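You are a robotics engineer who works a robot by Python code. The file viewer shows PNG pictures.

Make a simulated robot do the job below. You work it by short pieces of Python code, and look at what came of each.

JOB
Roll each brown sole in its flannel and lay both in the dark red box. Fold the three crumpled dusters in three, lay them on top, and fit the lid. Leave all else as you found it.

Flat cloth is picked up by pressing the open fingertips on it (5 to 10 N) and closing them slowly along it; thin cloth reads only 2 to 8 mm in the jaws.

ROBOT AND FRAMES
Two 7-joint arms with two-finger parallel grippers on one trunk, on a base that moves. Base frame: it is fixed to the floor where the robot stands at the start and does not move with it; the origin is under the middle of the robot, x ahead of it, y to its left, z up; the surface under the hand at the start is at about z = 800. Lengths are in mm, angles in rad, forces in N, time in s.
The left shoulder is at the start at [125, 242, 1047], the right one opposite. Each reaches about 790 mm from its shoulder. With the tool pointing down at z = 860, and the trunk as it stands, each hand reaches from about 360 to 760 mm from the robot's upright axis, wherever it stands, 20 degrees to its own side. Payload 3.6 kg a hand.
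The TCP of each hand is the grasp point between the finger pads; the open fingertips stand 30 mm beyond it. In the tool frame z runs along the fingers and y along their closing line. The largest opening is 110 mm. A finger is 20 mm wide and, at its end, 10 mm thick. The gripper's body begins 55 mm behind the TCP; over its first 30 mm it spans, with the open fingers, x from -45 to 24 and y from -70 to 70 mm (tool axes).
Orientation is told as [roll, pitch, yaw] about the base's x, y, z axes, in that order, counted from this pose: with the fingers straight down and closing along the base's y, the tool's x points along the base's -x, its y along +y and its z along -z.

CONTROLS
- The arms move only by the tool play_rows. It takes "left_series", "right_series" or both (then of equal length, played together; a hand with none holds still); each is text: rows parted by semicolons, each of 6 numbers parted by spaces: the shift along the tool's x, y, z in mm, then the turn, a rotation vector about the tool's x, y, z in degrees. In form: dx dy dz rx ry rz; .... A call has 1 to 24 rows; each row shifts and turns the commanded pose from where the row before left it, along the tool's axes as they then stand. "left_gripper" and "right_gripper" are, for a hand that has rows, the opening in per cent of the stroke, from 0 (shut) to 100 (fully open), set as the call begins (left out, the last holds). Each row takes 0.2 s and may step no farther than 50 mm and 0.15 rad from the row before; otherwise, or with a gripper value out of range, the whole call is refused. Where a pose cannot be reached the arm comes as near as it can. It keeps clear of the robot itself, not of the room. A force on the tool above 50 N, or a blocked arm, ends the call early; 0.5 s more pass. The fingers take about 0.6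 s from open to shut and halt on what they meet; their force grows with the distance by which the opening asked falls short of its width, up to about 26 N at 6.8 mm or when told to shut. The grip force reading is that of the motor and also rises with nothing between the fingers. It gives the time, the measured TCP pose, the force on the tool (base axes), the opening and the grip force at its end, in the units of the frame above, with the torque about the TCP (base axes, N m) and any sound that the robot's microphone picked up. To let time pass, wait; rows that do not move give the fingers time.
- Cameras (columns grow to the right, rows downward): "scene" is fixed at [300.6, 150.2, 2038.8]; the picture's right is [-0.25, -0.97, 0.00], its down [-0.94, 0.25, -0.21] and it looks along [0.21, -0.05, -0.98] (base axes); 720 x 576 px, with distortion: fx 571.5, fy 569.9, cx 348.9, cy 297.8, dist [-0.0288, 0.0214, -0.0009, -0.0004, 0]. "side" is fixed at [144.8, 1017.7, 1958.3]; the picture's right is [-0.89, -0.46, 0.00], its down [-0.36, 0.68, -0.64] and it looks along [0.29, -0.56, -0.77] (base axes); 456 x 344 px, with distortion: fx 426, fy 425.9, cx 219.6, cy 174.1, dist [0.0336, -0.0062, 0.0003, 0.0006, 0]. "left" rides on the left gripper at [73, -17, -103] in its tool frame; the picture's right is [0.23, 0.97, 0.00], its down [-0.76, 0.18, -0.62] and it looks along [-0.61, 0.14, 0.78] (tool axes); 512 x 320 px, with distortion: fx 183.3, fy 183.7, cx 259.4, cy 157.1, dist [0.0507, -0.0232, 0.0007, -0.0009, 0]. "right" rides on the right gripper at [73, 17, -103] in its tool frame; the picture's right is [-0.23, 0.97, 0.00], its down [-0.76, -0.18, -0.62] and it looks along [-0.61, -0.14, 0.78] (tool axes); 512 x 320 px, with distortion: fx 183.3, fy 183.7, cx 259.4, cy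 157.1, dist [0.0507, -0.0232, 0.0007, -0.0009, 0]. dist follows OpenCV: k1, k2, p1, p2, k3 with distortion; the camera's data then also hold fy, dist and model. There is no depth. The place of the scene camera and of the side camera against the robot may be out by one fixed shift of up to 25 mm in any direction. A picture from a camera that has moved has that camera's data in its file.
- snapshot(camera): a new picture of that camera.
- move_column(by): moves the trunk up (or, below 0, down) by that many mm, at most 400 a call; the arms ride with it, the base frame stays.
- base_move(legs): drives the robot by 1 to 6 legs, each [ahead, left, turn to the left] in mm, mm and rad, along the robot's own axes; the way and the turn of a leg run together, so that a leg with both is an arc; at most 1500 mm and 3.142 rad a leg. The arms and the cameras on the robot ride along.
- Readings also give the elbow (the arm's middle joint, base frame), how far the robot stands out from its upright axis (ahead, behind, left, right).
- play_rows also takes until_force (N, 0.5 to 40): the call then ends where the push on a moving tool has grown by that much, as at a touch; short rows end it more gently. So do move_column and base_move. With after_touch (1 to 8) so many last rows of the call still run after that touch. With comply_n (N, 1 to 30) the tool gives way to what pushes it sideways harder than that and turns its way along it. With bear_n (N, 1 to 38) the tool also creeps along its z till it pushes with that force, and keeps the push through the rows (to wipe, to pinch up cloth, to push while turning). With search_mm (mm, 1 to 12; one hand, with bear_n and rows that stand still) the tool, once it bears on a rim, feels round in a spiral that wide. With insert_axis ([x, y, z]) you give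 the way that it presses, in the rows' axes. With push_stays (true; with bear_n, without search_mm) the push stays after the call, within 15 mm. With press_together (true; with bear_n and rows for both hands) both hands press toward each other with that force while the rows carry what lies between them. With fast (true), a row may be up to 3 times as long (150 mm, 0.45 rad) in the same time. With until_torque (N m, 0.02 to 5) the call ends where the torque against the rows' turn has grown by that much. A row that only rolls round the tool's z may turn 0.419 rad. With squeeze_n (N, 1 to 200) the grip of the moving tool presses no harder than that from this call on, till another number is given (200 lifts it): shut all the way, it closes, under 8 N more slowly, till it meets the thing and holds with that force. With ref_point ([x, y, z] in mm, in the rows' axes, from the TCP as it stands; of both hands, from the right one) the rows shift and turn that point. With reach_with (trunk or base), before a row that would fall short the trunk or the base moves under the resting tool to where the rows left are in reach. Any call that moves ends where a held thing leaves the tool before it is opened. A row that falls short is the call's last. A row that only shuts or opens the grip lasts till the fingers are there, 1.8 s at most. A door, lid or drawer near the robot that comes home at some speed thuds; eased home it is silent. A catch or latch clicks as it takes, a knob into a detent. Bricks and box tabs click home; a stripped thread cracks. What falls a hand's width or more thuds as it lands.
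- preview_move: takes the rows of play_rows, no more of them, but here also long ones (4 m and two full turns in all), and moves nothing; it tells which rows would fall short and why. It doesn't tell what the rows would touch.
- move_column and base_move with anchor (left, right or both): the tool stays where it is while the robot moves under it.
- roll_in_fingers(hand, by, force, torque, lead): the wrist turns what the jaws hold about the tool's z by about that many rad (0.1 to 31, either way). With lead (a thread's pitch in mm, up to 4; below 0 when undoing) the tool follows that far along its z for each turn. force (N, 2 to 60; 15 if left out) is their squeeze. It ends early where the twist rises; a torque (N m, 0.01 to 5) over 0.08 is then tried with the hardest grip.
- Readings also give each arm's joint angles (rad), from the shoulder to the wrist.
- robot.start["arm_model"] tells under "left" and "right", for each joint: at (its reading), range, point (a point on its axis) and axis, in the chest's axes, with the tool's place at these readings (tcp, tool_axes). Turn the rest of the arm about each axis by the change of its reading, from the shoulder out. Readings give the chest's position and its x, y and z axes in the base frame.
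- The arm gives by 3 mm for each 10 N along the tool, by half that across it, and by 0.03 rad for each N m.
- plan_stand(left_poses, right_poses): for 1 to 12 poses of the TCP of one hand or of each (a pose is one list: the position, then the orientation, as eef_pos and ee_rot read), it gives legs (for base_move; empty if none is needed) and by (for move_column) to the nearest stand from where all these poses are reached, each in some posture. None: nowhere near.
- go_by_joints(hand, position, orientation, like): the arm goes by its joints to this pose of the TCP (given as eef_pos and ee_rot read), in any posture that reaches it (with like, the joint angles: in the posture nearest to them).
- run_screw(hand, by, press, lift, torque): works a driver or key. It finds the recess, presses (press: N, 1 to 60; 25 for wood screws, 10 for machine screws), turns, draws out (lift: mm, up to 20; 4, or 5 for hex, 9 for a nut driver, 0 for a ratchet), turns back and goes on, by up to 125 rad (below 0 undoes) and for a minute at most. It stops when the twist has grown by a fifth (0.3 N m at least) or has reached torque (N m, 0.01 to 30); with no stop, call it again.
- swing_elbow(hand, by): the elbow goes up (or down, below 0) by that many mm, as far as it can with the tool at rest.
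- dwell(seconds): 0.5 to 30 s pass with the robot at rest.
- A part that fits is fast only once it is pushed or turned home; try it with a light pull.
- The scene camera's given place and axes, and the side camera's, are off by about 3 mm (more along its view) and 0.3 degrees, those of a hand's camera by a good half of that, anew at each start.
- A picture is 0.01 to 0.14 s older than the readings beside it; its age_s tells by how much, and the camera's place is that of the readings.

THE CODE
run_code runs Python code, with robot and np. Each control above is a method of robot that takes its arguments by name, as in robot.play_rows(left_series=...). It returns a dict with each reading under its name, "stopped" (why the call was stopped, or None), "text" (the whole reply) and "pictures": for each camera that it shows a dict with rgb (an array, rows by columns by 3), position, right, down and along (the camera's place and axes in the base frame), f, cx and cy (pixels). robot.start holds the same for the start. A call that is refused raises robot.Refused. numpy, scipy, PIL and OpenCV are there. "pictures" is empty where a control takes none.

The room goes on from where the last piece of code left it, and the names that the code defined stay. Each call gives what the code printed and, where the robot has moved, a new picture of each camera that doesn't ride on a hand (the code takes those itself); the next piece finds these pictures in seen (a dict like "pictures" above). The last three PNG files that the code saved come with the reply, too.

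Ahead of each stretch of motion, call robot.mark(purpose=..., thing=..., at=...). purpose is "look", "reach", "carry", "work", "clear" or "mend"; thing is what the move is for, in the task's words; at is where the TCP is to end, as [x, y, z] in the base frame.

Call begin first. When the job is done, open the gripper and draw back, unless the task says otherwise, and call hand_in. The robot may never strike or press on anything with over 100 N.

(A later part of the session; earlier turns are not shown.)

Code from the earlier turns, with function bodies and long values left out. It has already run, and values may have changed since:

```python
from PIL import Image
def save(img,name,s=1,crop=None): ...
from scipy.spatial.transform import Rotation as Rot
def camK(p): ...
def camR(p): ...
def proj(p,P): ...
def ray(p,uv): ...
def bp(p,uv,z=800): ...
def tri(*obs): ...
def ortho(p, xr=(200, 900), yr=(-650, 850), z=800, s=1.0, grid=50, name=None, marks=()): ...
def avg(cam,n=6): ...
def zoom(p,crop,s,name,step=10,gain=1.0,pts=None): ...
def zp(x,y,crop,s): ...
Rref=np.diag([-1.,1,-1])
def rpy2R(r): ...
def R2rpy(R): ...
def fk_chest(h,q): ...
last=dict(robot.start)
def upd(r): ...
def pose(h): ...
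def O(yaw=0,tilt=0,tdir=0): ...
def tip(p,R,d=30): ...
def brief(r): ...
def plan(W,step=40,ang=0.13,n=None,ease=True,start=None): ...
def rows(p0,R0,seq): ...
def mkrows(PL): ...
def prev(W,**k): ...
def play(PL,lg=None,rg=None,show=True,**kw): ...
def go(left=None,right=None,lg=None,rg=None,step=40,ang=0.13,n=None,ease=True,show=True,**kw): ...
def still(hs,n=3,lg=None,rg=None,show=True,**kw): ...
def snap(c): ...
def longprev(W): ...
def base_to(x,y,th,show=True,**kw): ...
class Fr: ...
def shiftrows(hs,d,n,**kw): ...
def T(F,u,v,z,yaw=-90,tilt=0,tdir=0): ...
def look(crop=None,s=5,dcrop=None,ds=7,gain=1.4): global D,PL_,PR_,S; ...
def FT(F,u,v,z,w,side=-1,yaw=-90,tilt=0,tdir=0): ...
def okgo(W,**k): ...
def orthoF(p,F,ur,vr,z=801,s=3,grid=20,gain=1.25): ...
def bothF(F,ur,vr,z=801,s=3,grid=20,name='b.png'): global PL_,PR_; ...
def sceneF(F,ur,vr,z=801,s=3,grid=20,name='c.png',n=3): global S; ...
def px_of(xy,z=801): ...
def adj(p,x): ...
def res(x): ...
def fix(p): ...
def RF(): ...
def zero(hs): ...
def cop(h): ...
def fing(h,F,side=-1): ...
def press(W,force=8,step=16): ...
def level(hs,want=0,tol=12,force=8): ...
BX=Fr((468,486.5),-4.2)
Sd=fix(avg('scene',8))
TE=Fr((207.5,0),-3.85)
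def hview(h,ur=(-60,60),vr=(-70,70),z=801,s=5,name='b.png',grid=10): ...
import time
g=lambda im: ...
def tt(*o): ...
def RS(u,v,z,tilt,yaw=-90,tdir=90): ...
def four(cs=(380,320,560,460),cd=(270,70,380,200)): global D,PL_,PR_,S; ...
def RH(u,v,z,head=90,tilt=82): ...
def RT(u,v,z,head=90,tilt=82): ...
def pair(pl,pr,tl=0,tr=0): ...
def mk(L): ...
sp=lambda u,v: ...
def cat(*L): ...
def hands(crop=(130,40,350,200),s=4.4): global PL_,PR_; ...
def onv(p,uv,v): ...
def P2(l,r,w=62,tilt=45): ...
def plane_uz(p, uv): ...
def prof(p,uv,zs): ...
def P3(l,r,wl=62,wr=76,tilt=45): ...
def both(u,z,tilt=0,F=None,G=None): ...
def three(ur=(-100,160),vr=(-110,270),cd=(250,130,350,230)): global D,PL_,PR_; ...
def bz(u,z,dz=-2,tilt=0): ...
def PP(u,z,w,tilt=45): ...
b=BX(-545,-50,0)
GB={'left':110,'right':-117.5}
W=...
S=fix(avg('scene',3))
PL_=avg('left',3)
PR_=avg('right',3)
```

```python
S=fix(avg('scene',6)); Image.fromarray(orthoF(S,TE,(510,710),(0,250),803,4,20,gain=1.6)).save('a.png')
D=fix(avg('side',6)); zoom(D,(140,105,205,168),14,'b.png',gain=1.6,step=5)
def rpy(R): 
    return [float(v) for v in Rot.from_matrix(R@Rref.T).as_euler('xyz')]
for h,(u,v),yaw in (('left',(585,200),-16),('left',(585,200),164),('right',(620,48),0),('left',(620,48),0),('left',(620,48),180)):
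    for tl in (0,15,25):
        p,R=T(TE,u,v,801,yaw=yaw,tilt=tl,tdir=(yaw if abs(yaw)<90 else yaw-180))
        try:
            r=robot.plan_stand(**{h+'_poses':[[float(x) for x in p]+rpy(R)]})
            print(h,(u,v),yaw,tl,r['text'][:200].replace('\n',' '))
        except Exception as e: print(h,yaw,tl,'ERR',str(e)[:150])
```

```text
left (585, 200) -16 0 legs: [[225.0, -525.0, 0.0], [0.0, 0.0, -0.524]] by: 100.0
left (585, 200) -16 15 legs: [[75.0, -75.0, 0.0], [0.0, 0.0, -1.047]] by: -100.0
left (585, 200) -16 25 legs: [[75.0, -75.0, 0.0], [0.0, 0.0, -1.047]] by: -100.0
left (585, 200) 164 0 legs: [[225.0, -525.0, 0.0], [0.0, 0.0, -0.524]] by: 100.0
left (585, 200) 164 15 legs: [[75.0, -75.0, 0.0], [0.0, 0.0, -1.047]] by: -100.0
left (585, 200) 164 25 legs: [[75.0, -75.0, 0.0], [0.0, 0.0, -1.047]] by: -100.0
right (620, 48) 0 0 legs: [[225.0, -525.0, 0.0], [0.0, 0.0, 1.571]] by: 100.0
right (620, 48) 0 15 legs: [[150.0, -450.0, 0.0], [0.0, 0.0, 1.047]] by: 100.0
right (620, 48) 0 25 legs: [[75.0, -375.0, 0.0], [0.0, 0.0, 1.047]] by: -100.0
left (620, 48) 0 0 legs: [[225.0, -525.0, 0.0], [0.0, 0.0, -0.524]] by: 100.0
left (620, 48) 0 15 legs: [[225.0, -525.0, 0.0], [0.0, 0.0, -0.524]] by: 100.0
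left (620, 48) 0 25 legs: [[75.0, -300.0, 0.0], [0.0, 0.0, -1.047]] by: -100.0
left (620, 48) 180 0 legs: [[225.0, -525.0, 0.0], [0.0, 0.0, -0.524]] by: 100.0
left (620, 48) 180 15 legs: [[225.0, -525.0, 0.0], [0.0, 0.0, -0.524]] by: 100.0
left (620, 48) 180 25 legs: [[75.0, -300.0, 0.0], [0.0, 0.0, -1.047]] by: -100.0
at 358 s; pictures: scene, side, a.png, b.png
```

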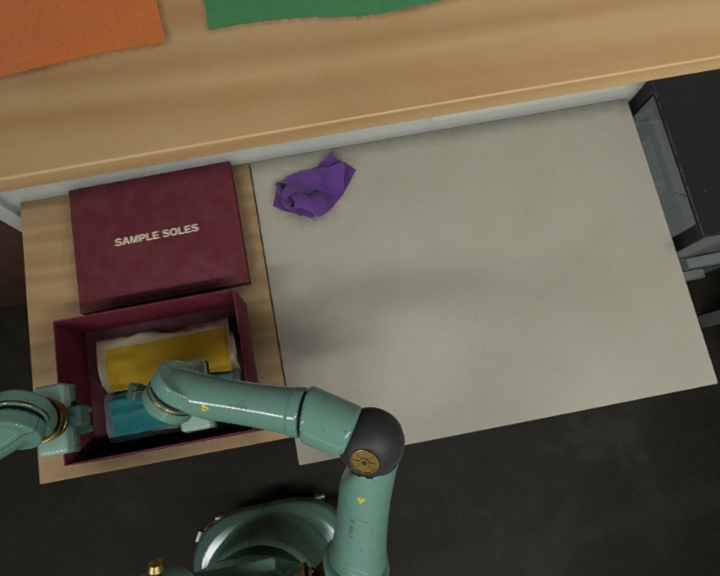

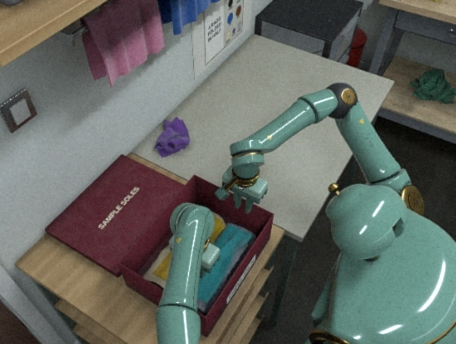

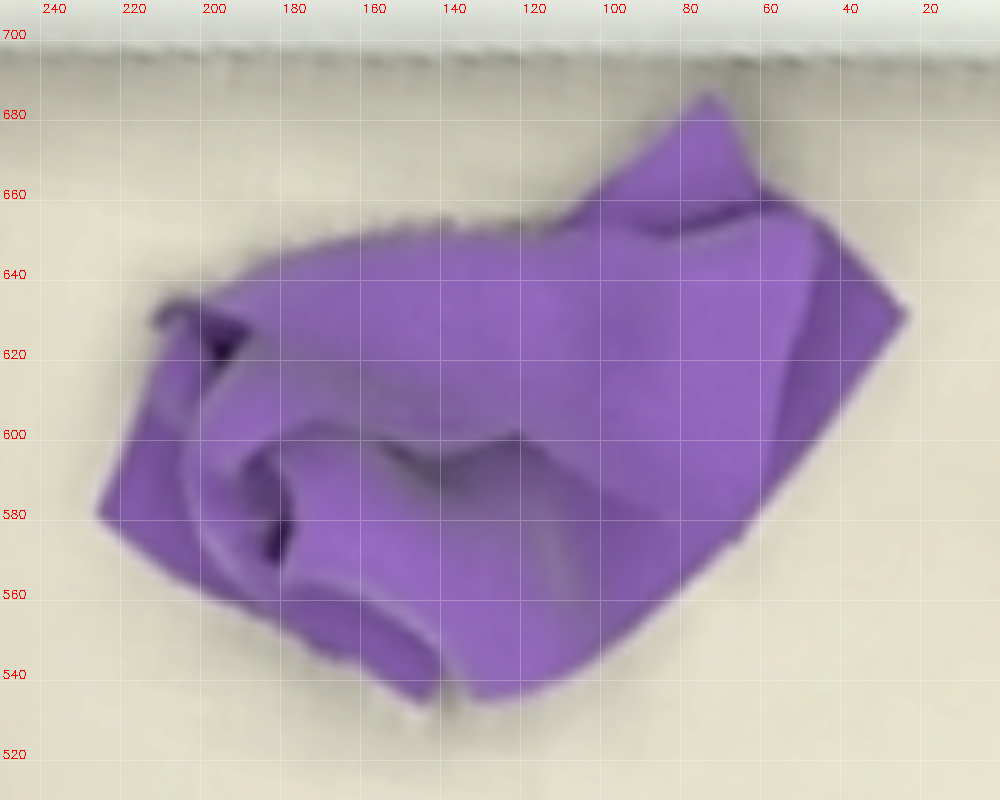

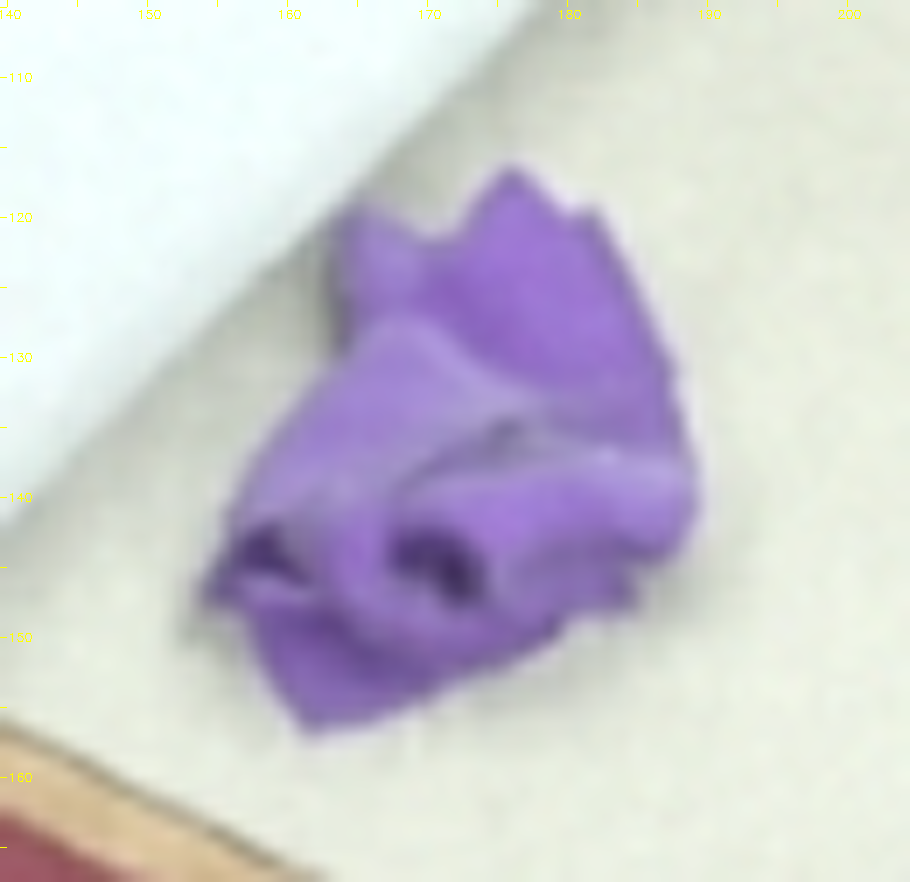

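```python
def as_if(W,bu,bv,bdeg):
    """map poses so that the robot, standing as now, sees them as it would from the stand TE(bu,bv), heading TE+bdeg"""
    x,y,t=last['robot x, y, heading']; b=TE(bu,bv,0); tb=np.radians(TE.deg+bdeg)
    Rz=Rot.from_euler('z',t-tb).as_matrix()
    return {h:[(np.array([x,y,0])+Rz@(p-np.array([b[0],b[1],0])),Rz@R) for p,R in W[h]] for h in W}
Rc=TE(631,23,0); FP=Fr(Rc[:2],TE.deg-127)      # u = tool y (toward the outer finger), v = tool x
def PU(u,v,z,tilt): return T(FP,u,v,z,yaw=-90,tilt=tilt,tdir=90)
print(TE.inv(PU(-27,-8,805,25)[0]))
for (bu,bv,bd) in ((-270,0,-45),(-290,80,-60),(-260,-60,-30),(-300,20,-50),(-320,80,-60)):
    for tl in (20,30):
        W={'left':[T(TE,400,120,960,yaw=-180,tilt=10,tdir=-30),PU(-27,-8,850,tl),PU(-27,-8,803,tl)]}
        print((bu,bv,bd),tl,end=' '); r=robot.preview_move(**{h+'_series':'; '.join(rows(*pose(h),as_if(W,bu,bv,bd)[h])) for h in W}); print(r['text'][:230])
```

```text
[630.7  57.  832.2]
(-270, 0, -45) 20 left hand would fall short: row 2, 3 (row 2: joint 7 at its end (1 is at the shoulder); short by 8.0 mm and 0.017 rad; another posture of the arm reaches the last pose; with reach_with the robot looks for a place from which the ro
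(-270, 0, -45) 30 left hand would fall short: row 3 (row 3: joint 7 at its end (1 is at the shoulder); short by 27.0 mm and 0.0 rad; another posture of the arm reaches the last pose; with reach_with the robot looks for a place from which the rows a
(-290, 80, -60) 20 left hand would fall short: row 2, 3 (row 2: joint 7 at its end (1 is at the shoulder); short by 14.0 mm and 0.035 rad; another posture of the arm reaches the last pose; with reach_with the robot looks for a place from which the r
(-290, 80, -60) 30 left hand would fall short: row 2, 3 (row 2: joint 7 at its end (1 is at the shoulder); short by 12.0 mm and 0.035 rad; another posture of the arm reaches the last pose; with reach_with the robot looks for a place from which the r
(-260, -60, -30) 20 left hand would fall short: row 2, 3 (row 2: joint 7 at its end (1 is at the shoulder); short by 21.0 mm and 0.052 rad; the last pose is in reach with the trunk moved by -50.0 mm; with reach_with the robot looks for a place from w
(-260, -60, -30) 30 left hand would fall short: row 2, 3 (row 2: joint 7 at its end (1 is at the shoulder); short by 17.0 mm and 0.052 rad; another posture of the arm reaches the last pose; with reach_with the robot looks for a place from which the r
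(-300, 20, -50) 20 left hand would fall short: row 2, 3 (row 2: joint 7 at its end (1 is at the shoulder); short by 30.0 mm and 0.07 rad; the last pose is in reach with the trunk moved by -50.0 mm; with reach_with the robot looks for a place from wh
(-300, 20, -50) 30 left hand would fall short: row 2, 3 (row 2: joint 7 at its end (1 is at the shoulder); short by 26.0 mm and 0.07 rad; another posture of the arm reaches the last pose; with reach_with the robot looks for a place from which the ro
(-320, 80, -60) 20 left hand would fall short: row 2, 3 (row 2: joint 7 at its end (1 is at the shoulder); short by 41.0 mm and 0.105 rad; no clear posture reaches the last pose from here; it does with the base 71.0 mm ahead and 71.0 to the left; it
(-320, 80, -60) 30 left hand would fall short: row 2, 3 (row 2: joint 7 at its end (1 is at the shoulder); short by 32.0 mm and 0.087 rad; the last pose is in reach with the trunk moved by -50.0 mm; with reach_with the robot looks for a place from w
at 358 s; pictures: scene, side
```

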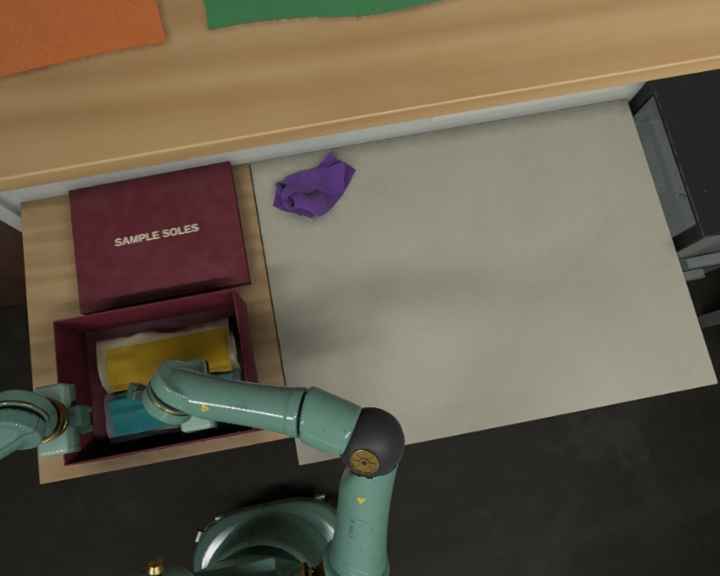

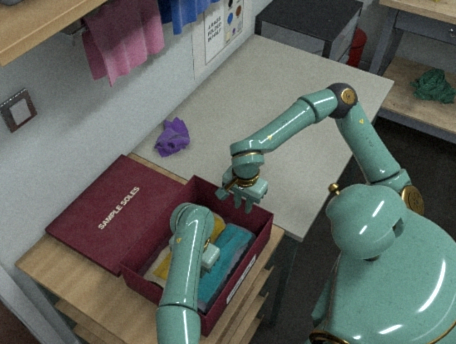

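```python
for dg in (-120,-113):
  FP=Fr(Rc[:2],TE.deg+dg)
  for (bu,bv,bd) in ((-270,0,-45),(-250,0,-40),(-290,80,-60),(-250,-60,-30),(-300,20,-50),(-260,60,-50)):
    for tl in (15,22,30):
        W={'left':[T(TE,400,120,960,yaw=-180,tilt=10,tdir=-30),PU(-27,-8,850,tl),PU(-27,-8,800,tl)]}
        r=robot.preview_move(**{h+'_series':'; '.join(rows(*pose(h),as_if(W,bu,bv,bd)[h])) for h in W}); t=r['text']
        print(dg,(bu,bv,bd),tl,'OK' if 'every row' in t else t[t.find('(row'):t.find('(row')+95])
```

```text
-120 (-270, 0, -45) 15 OK
-120 (-270, 0, -45) 22 OK
-120 (-270, 0, -45) 30 OK
-120 (-250, 0, -40) 15 OK
-120 (-250, 0, -40) 22 OK
-120 (-250, 0, -40) 30 OK
-120 (-290, 80, -60) 15 (row 2: joint 7 at its end (1 is at the shoulder); short by 7.0 mm and 0.017 rad; the last pose
-120 (-290, 80, -60) 22 OK
-120 (-290, 80, -60) 30 OK
-120 (-250, -60, -30) 15 (row 2: joint 7 at its end (1 is at the shoulder); short by 10.0 mm and 0.017 rad; the last pos
-120 (-250, -60, -30) 22 OK
-120 (-250, -60, -30) 30 OK
-120 (-300, 20, -50) 15 (row 2: joint 7 at its end (1 is at the shoulder); short by 25.0 mm and 0.052 rad; the last pos
-120 (-300, 20, -50) 22 (row 2: joint 7 at its end (1 is at the shoulder); short by 8.0 mm and 0.017 rad; another postu
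-120 (-300, 20, -50) 30 OK
-120 (-260, 60, -50) 15 OK
-120 (-260, 60, -50) 22 OK
-120 (-260, 60, -50) 30 OK
-113 (-270, 0, -45) 15 OK
-113 (-270, 0, -45) 22 OK
-113 (-270, 0, -45) 30 OK
-113 (-250, 0, -40) 15 OK
-113 (-250, 0, -40) 22 OK
-113 (-250, 0, -40) 30 OK
-113 (-290, 80, -60) 15 OK
-113 (-290, 80, -60) 22 OK
-113 (-290, 80, -60) 30 OK
-113 (-250, -60, -30) 15 OK
-113 (-250, -60, -30) 22 OK
-113 (-250, -60, -30) 30 OK
-113 (-300, 20, -50) 15 (row 2: the arm is stretched; short by 18.0 mm and 0.035 rad; the last pose is in reach with th
-113 (-300, 20, -50) 22 OK
-113 (-300, 20, -50) 30 OK
-113 (-260, 60, -50) 15 OK
-113 (-260, 60, -50) 22 OK
-113 (-260, 60, -50) 30 OK
at 358 s; pictures: scene, side
```

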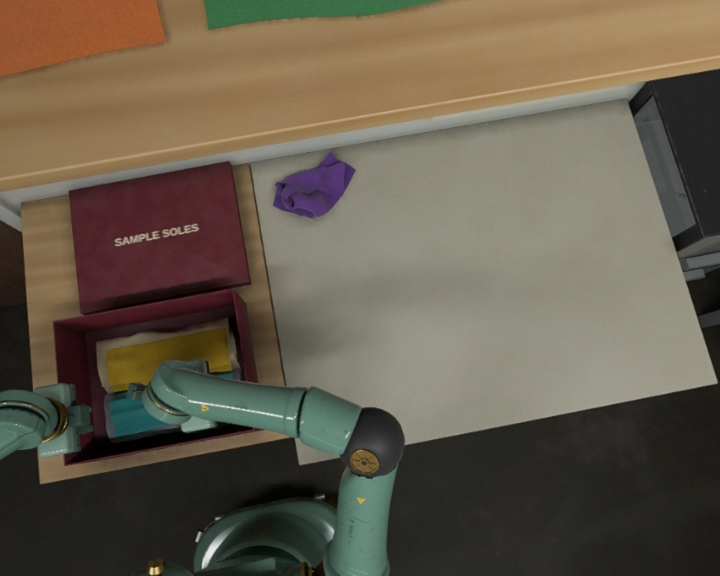

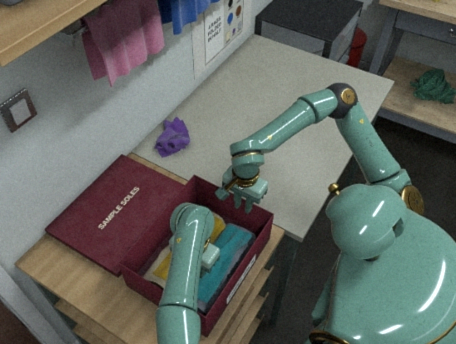

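```python
def base_via(pts,show=True):
    x0,y0,t0=last['robot x, y, heading']; legs=[]
    for x,y,th in pts:
        dt=th-t0; a=t0+dt/2; d=np.array([x-x0,y-y0]); k=(dt/2)/np.sin(dt/2) if abs(dt)>1e-4 else 1
        legs.append([float(k*(np.cos(a)*d[0]+np.sin(a)*d[1])),float(k*(-np.sin(a)*d[0]+np.cos(a)*d[1])),float(dt)]); x0,y0,t0=x,y,th
    r=upd(robot.base_move(legs=legs))
    if show: brief(r); print(' base',r['robot x, y, heading'],TE.inv(np.r_[r['robot x, y, heading'][:2],0]))
    return r
FP=Fr(Rc[:2],TE.deg-119)
robot.mark(purpose='reach',thing='purple duster, right corner',at=[float(v) for v in PU(-27,-8,803,22)[0]])
b=TE(-265,10,0)
base_via([(-155,230,np.radians(-26)),(b[0],b[1],np.radians(TE.deg-45))])
p,R=pose('left'); print(TE.inv(p))
W={'left':[T(TE,420,60,940,yaw=-180,tilt=12,tdir=-30),PU(-22,-12,848,22)]}
prev(W,step=40)
S=fix(avg('scene',4)); Image.fromarray(orthoF(S,BX,(-170,170),(-220,220),842,2.4,20,gain=1.4)).save('b.png')
```

```text
t=362.9 stopped=None
 l p=[395.4, -228.7, 1015.2] rpy=[0.1, -0.2, -138.9] F=[0.0, -0.4, 0.0] w=22.5 g=0.0 q=[2.52, 0.66, -1.88, 1.87, 2.68, -1.86, 0.13]
 r p=[222.7, -378.1, 1014.8] rpy=[0.1, 0.2, -139.2] F=[0.5, 0.5, 0.3] w=22.2 g=0.0 q=[2.57, 0.36, -1.94, 1.75, -1.44, 1.68, -0.86]
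 base [-49.7, 29.2, -0.843] [-258.6   11.9    0. ]
[ 202.8 -215.6 1015.2]
17 rows: every row is in reach
at 363 s; pictures: scene, side, b.png
```

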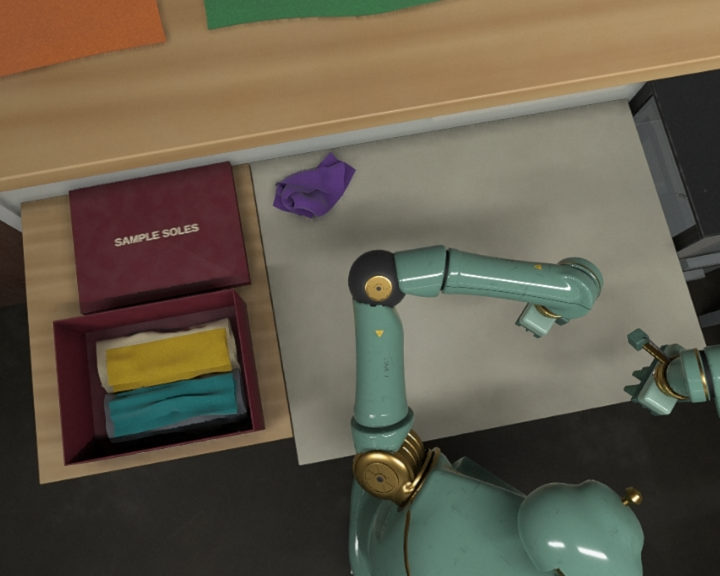

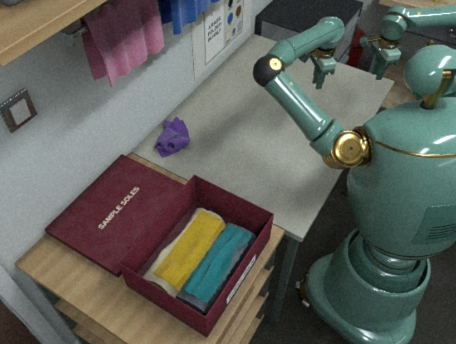

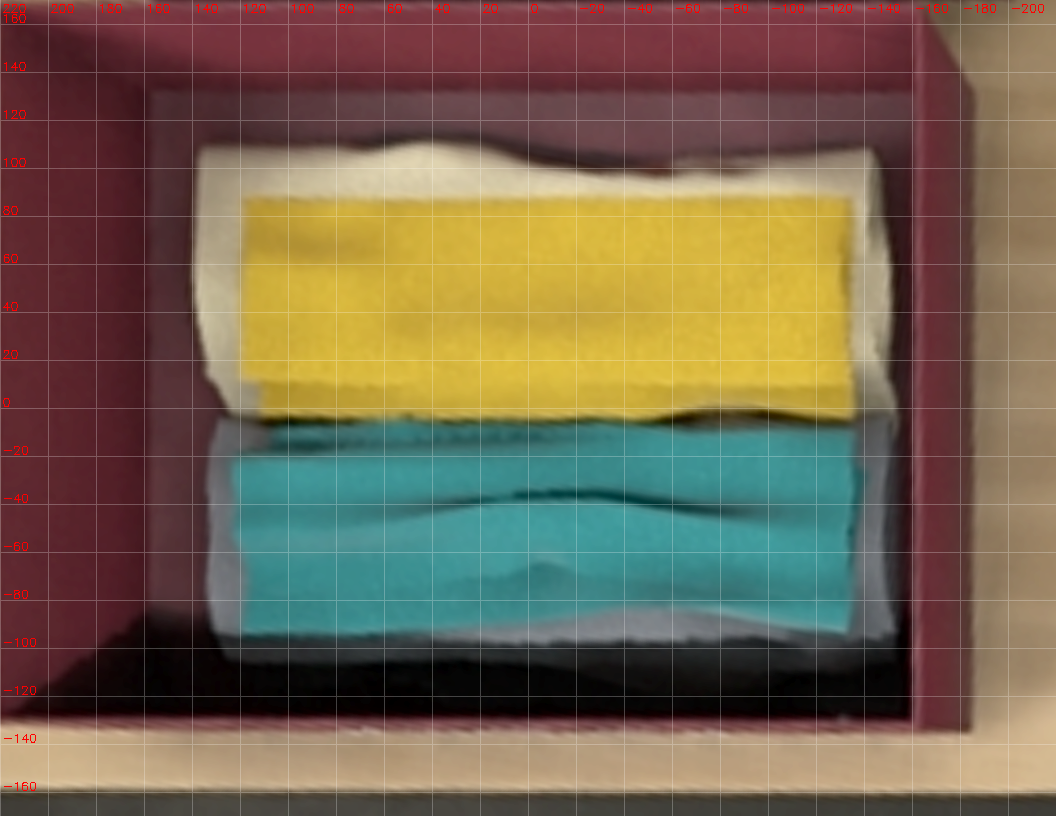

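```python
okgo(W,step=40,lg=50)
PL_=avg('left',3); Image.fromarray(orthoF(PL_,FP,(-110,50),(-110,50),803,6,10,gain=1.5)).save('b.png')
zoom(PL_,(150,20,400,200),4,'a.png',gain=1.4)
print(FP.inv(PL_['position']))
```

```text
17 rows: every row is in reach
t=367.4 stopped=None
 l p=[831.2, 10.0, 875.8] rpy=[-0.2, 22.1, 147.2] F=[0.2, -0.5, -0.2] w=50.5 g=0.0 q=[2.16, 1.2, -2.05, 0.96, 2.13, -1.28, -2.79]
 r p=[222.9, -378.1, 1014.6] rpy=[0.1, 0.2, -139.2] F=[0.3, 0.5, 0.4] w=22.2 g=0.0 q=[2.57, 0.36, -1.94, 1.75, -1.44, 1.68, -0.86]
[-37.8   5.1 998.3]
at 367 s; pictures: scene, side, b.png, a.png
```

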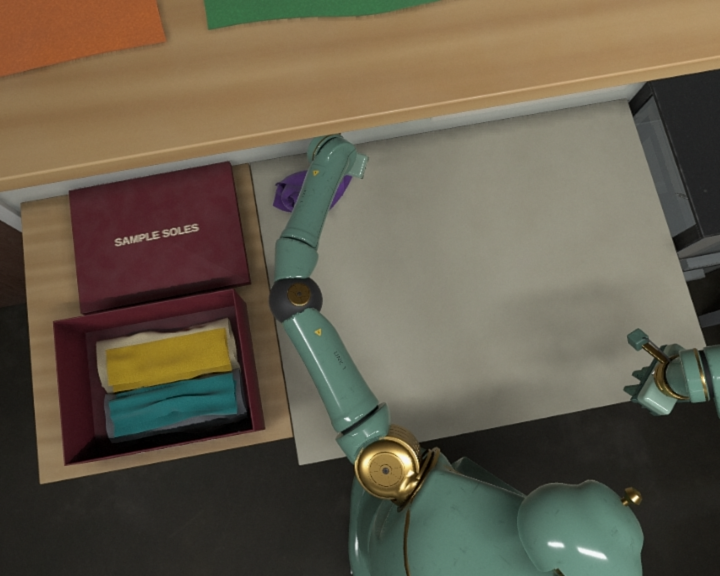

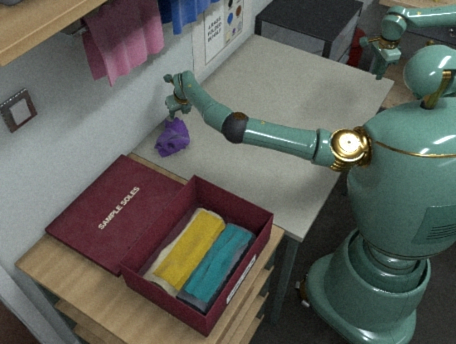

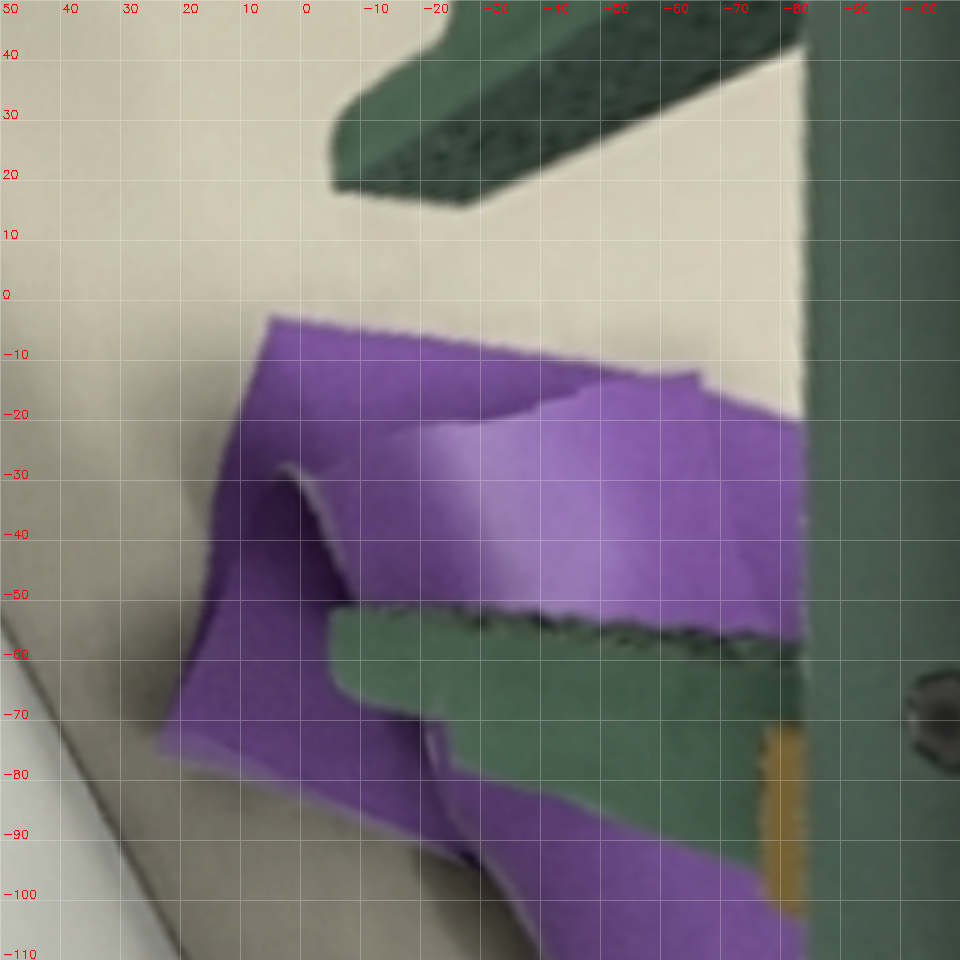

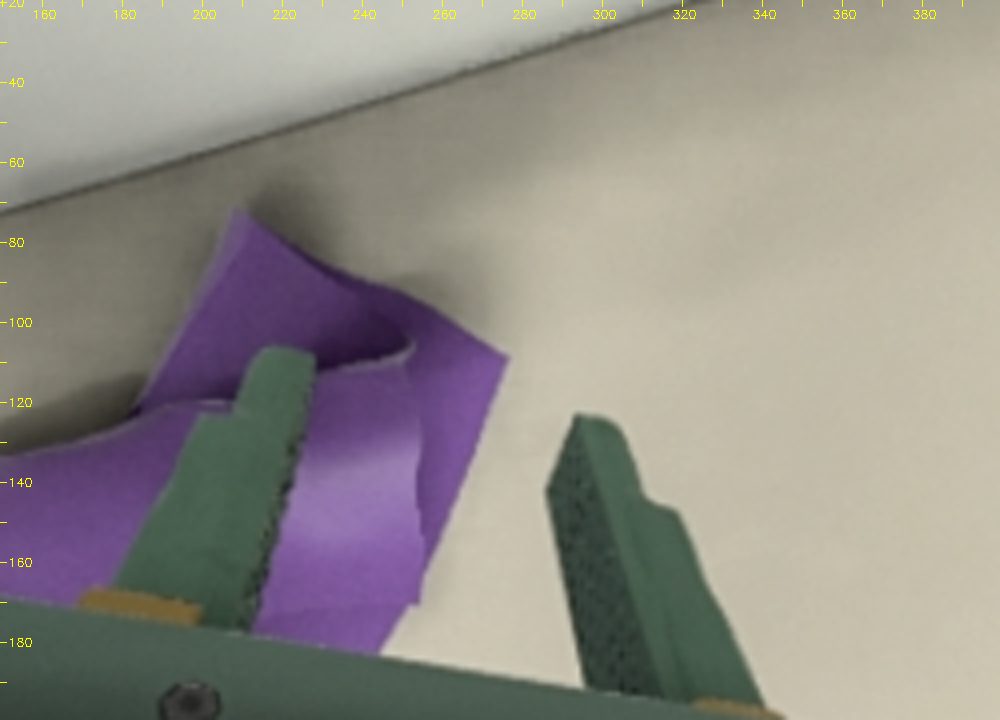

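```python
S0=fix(Sd) if False else None
ca=(150,20)
Sp=S   # scene picture taken before the arm covered the duster
sp=lambda u,v: proj(Sp,TE(u,v,803))
def tf(*o):
    X,e=tri(*o); return TE.inv(X),FP.inv(X),e
print('R',tf((PL_,zp(510,358,ca,4)),(Sp,sp(631,23))))
print('F',tf((PL_,zp(235,208,ca,4)),(Sp,sp(687,73))))
print('T',tf((PL_,zp(419,603,ca,4)),(Sp,sp(574,66))))
print('bend',tf((PL_,zp(413,347,ca,4)),(Sp,sp(655,47))))
print('cross',tf((PL_,zp(140,410,ca,4)),(Sp,sp(653,108))))
cd=(140,105)
Dp=D
print('F side',tf((PL_,zp(235,208,ca,4)),(Dp,zp(345,203,cd,14))), 'R side',tf((PL_,zp(510,358,ca,4)),(Dp,zp(512,165,cd,14))),'T side',tf((PL_,zp(419,603,ca,4)),(Dp,zp(592,205,cd,14))))
PL_=avg('left',5); zoom(PL_,(170,60,290,190),8,'a.png',gain=1.7,step=5)
Image.fromarray(orthoF(Sp,FP,(-200,20),(-180,50),803,4.5,20,gain=1.7)).save('b.png')
```

```text
R (array([635.6,  21.6, 793.2]), array([ -1. ,   4.7, 793.2]), [0.3, 0.3])
F (array([686.9,  75. , 805.6]), array([-72.6,  23.7, 805.6]), [2.2, 2.2])
T (array([576.7,  65.7, 796.6]), array([-11. , -68.2, 796.6]), [0.2, 0.2])
bend (array([647.1,  47.6, 819.4]), array([-29.3,   2.1, 819.4]), [0.8, 0.8])
cross (array([649.9, 110.8, 814. ]), array([-86., -26., 814.]), [3.1, 3.1])
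F side (array([681.5,  72.8, 819.6]), array([-68.1,  20.1, 819.6]), [4.6, 4.6]) R side (array([642.1,  30.4, 821.1]), array([-11.8,   6.1, 821.1]), [6.0, 6.0]) T side (array([597.3,  62.5, 850.7]), array([-18.3, -48.6, 850.7]), [0.1, 0.1])
at 367 s; pictures: a.png, b.png
```

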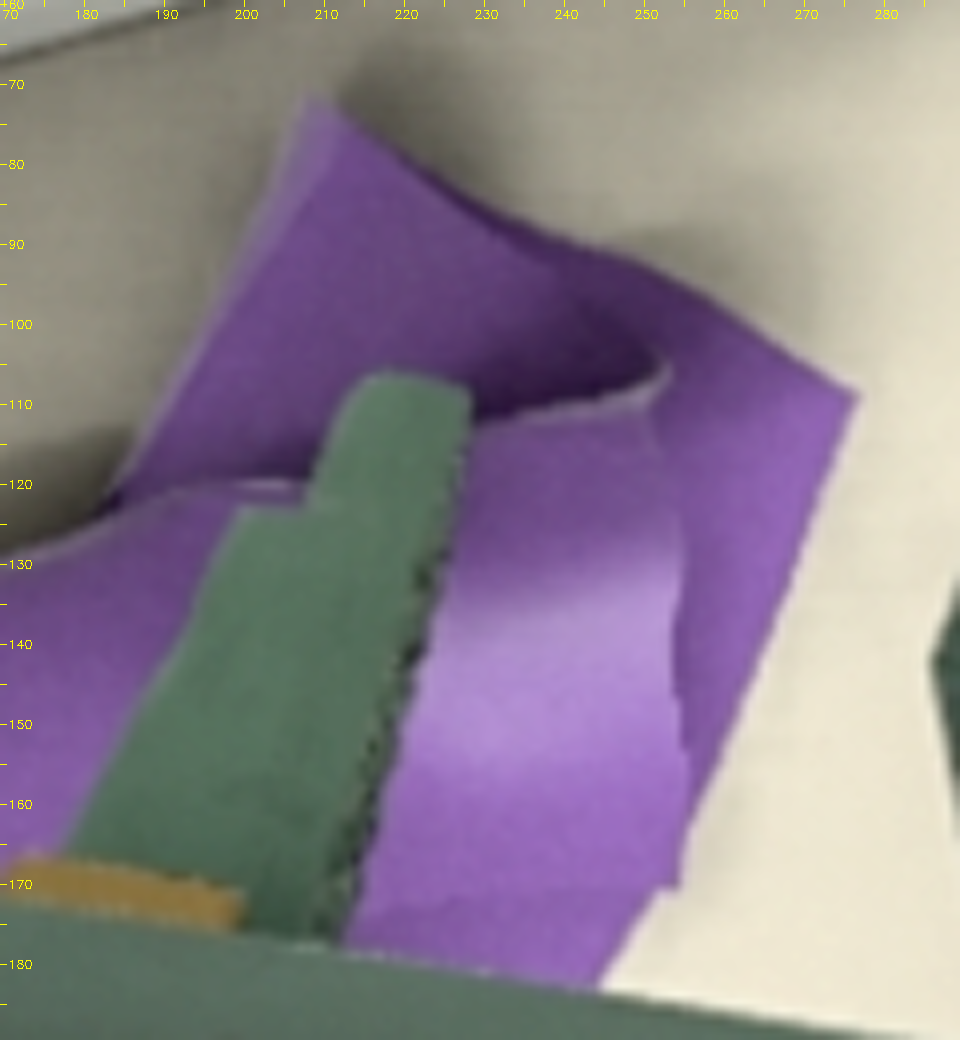

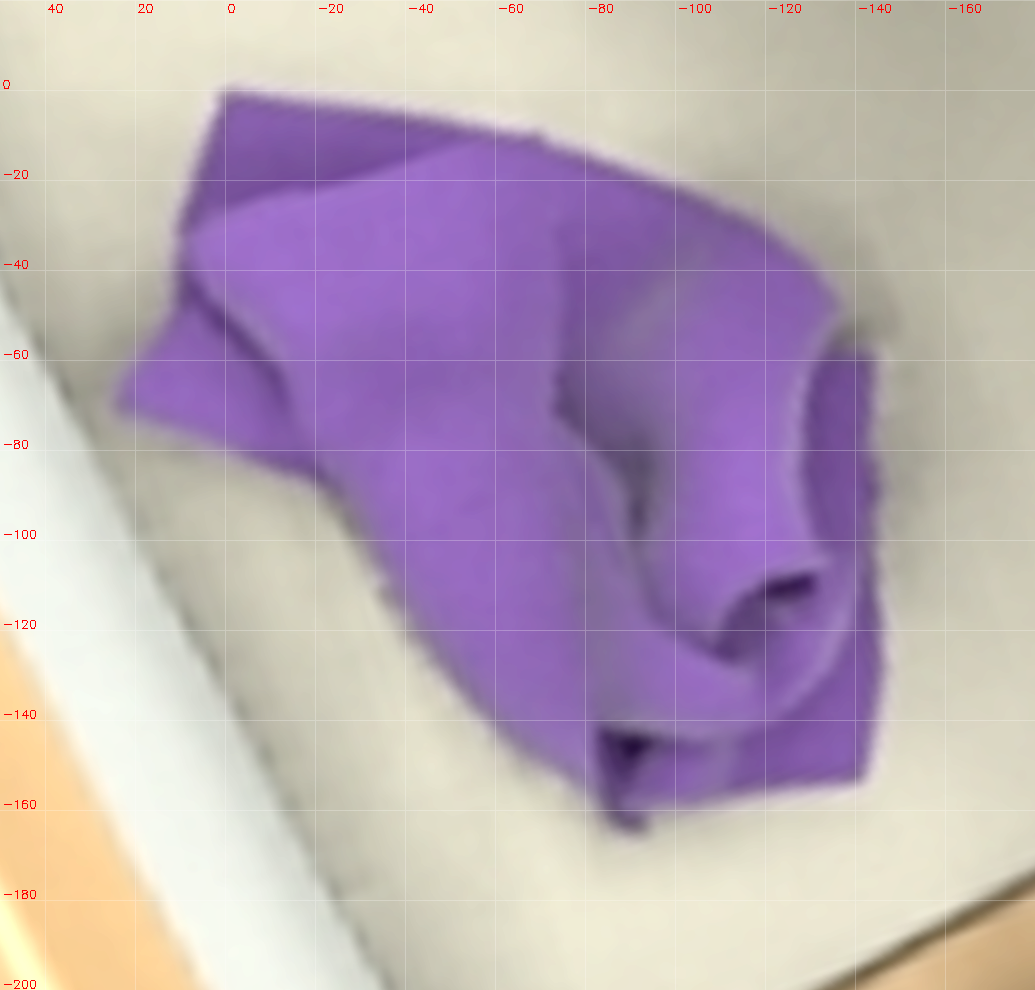

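```python
robot.mark(purpose='reach',thing='purple duster, top corner',at=[float(v) for v in PU(-40,-50,803,15)[0]])
okgo({'left':[PU(-36,-42,842,18),PU(-40,-52,828,15)]},step=20)
PL_=avg('left',4); Image.fromarray(orthoF(PL_,FP,(-100,30),(-110,30),800,7,10,gain=1.7)).save('b.png')
print(FP.inv(PL_['position']))
```

```text
4 rows: every row is in reach
t=368.5 stopped=None
 l p=[810.7, 47.3, 857.5] rpy=[0.4, 14.9, 147.3] F=[0.2, -0.4, -0.1] w=50.5 g=0.1 q=[2.15, 1.26, -2.04, 0.98, 2.17, -1.42, -2.77]
 r p=[223.0, -378.2, 1014.5] rpy=[0.1, 0.2, -139.2] F=[0.4, 0.7, 0.4] w=22.2 g=0.0 q=[2.57, 0.36, -1.94, 1.75, -1.44, 1.68, -0.86]
[-58.5 -17.3 975.3]
at 369 s; pictures: scene, side, b.png
```

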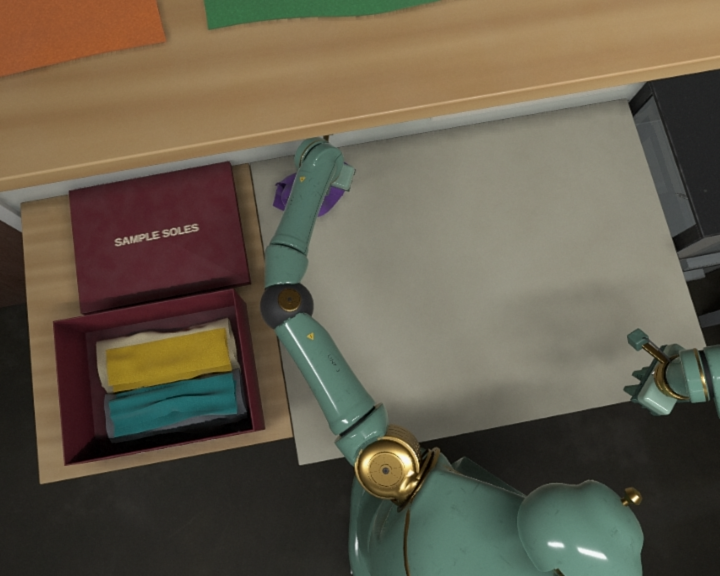

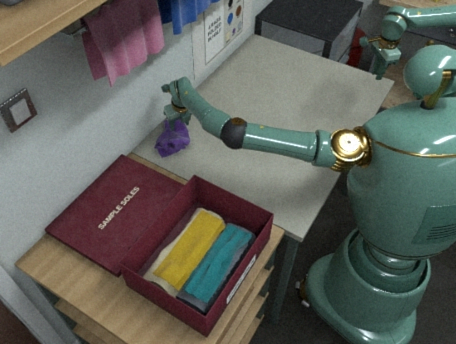

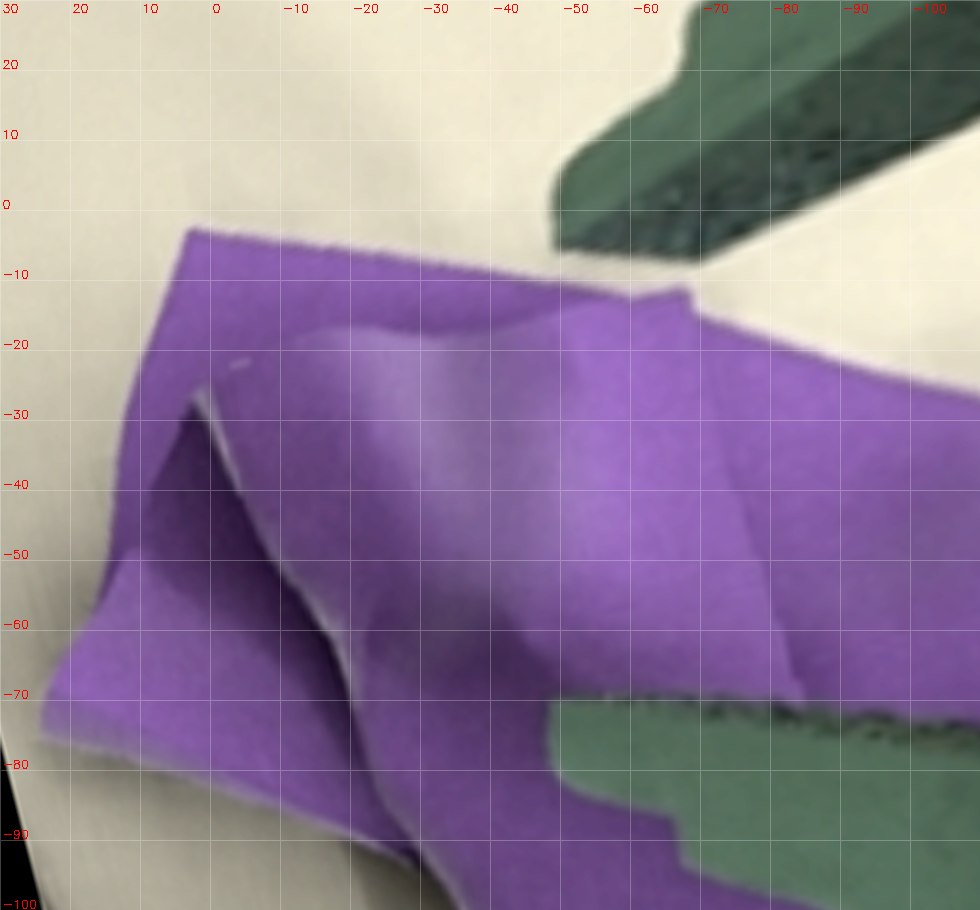

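```python
press({'left':[PU(-39.5,-51,806,15)]},force=7)
PL_=avg('left',4); Image.fromarray(orthoF(PL_,FP,(-100,30),(-110,30),800,7,10,gain=1.7)).save('b.png')
p,R=pose('left'); print(FP.inv(p+R[:,2]*30))
```

```text
left [811.1, 45.5, 832.0] load/cop [6.4, -9.6, -12.3]
[-39.7 -50.5 803. ]
at 370 s; pictures: scene, side, b.png
```

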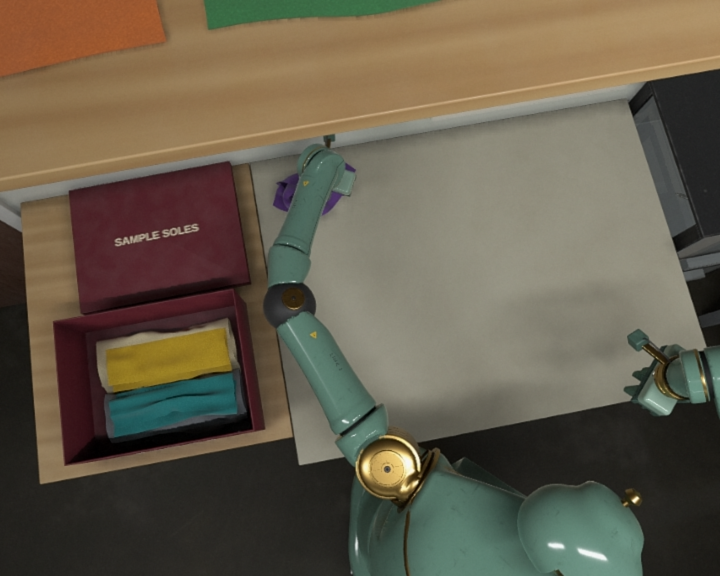

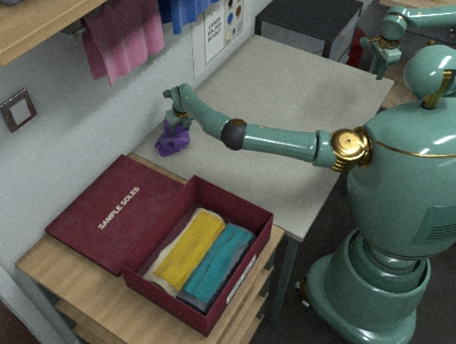

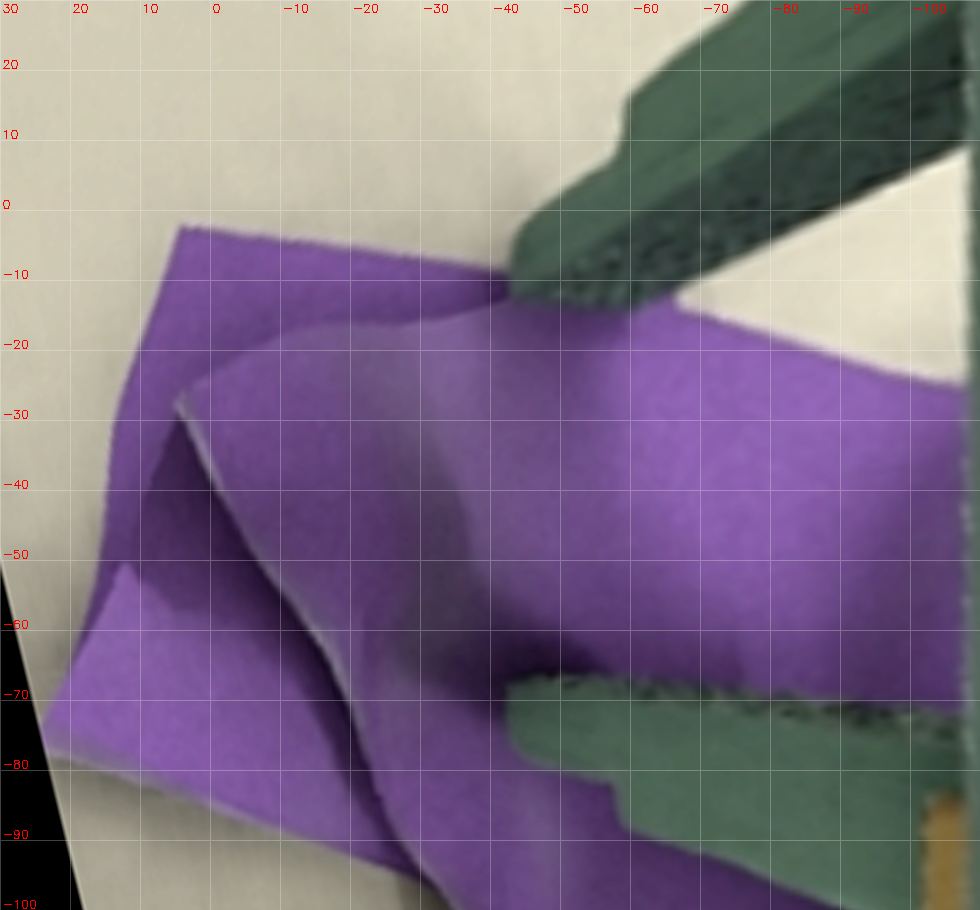

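```python
robot.mark(purpose='work',thing='pinch purple duster corner',at=last['left_eef_pos'])
still(['left'],n=5,lg=0,bear_n=7,squeeze_n=200)
PL_=avg('left',3); zoom(PL_,(200,60,330,180),7,'a.png',gain=1.7,step=5)
okgo({'left':[PU(-30,-62,822,15),PU(-8,-85,842,15)]},step=16,lg=0)
PL_=avg('left',3); zoom(PL_,(170,30,350,180),5.5,'b.png',gain=1.7,step=5)
D=fix(avg('side',4)); zoom(D,(140,100,215,168),12,'c.png',gain=1.6,step=5)
```

```text
t=376.4 stopped=None
 l p=[811.4, 44.7, 831.7] rpy=[-0.1, 15.0, 147.0] F=[-1.4, -0.8, 7.2] w=2.2 g=7.1 q=[2.07, 1.24, -2.03, 0.96, 2.16, -1.33, -2.81]
 r p=[222.1, -378.1, 1015.0] rpy=[0.1, 0.2, -139.2] F=[0.4, 0.5, 0.3] w=22.2 g=0.0 q=[2.57, 0.36, -1.94, 1.75, -1.44, 1.68, -0.86]
5 rows: every row is in reach
t=377.9 stopped=None
 l p=[765.9, 37.8, 868.0] rpy=[-0.1, 14.9, 147.0] F=[0.2, 0.1, -0.3] w=2.2 g=7.0 q=[2.23, 1.4, -2.0, 1.3, 2.04, -1.5, -2.53]
 r p=[222.8, -377.9, 1014.9] rpy=[0.1, 0.2, -139.2] F=[0.4, 0.7, 0.4] w=22.2 g=0.0 q=[2.57, 0.36, -1.94, 1.75, -1.44, 1.68, -0.86]
at 378 s; pictures: scene, side, a.png, b.png, c.png
```

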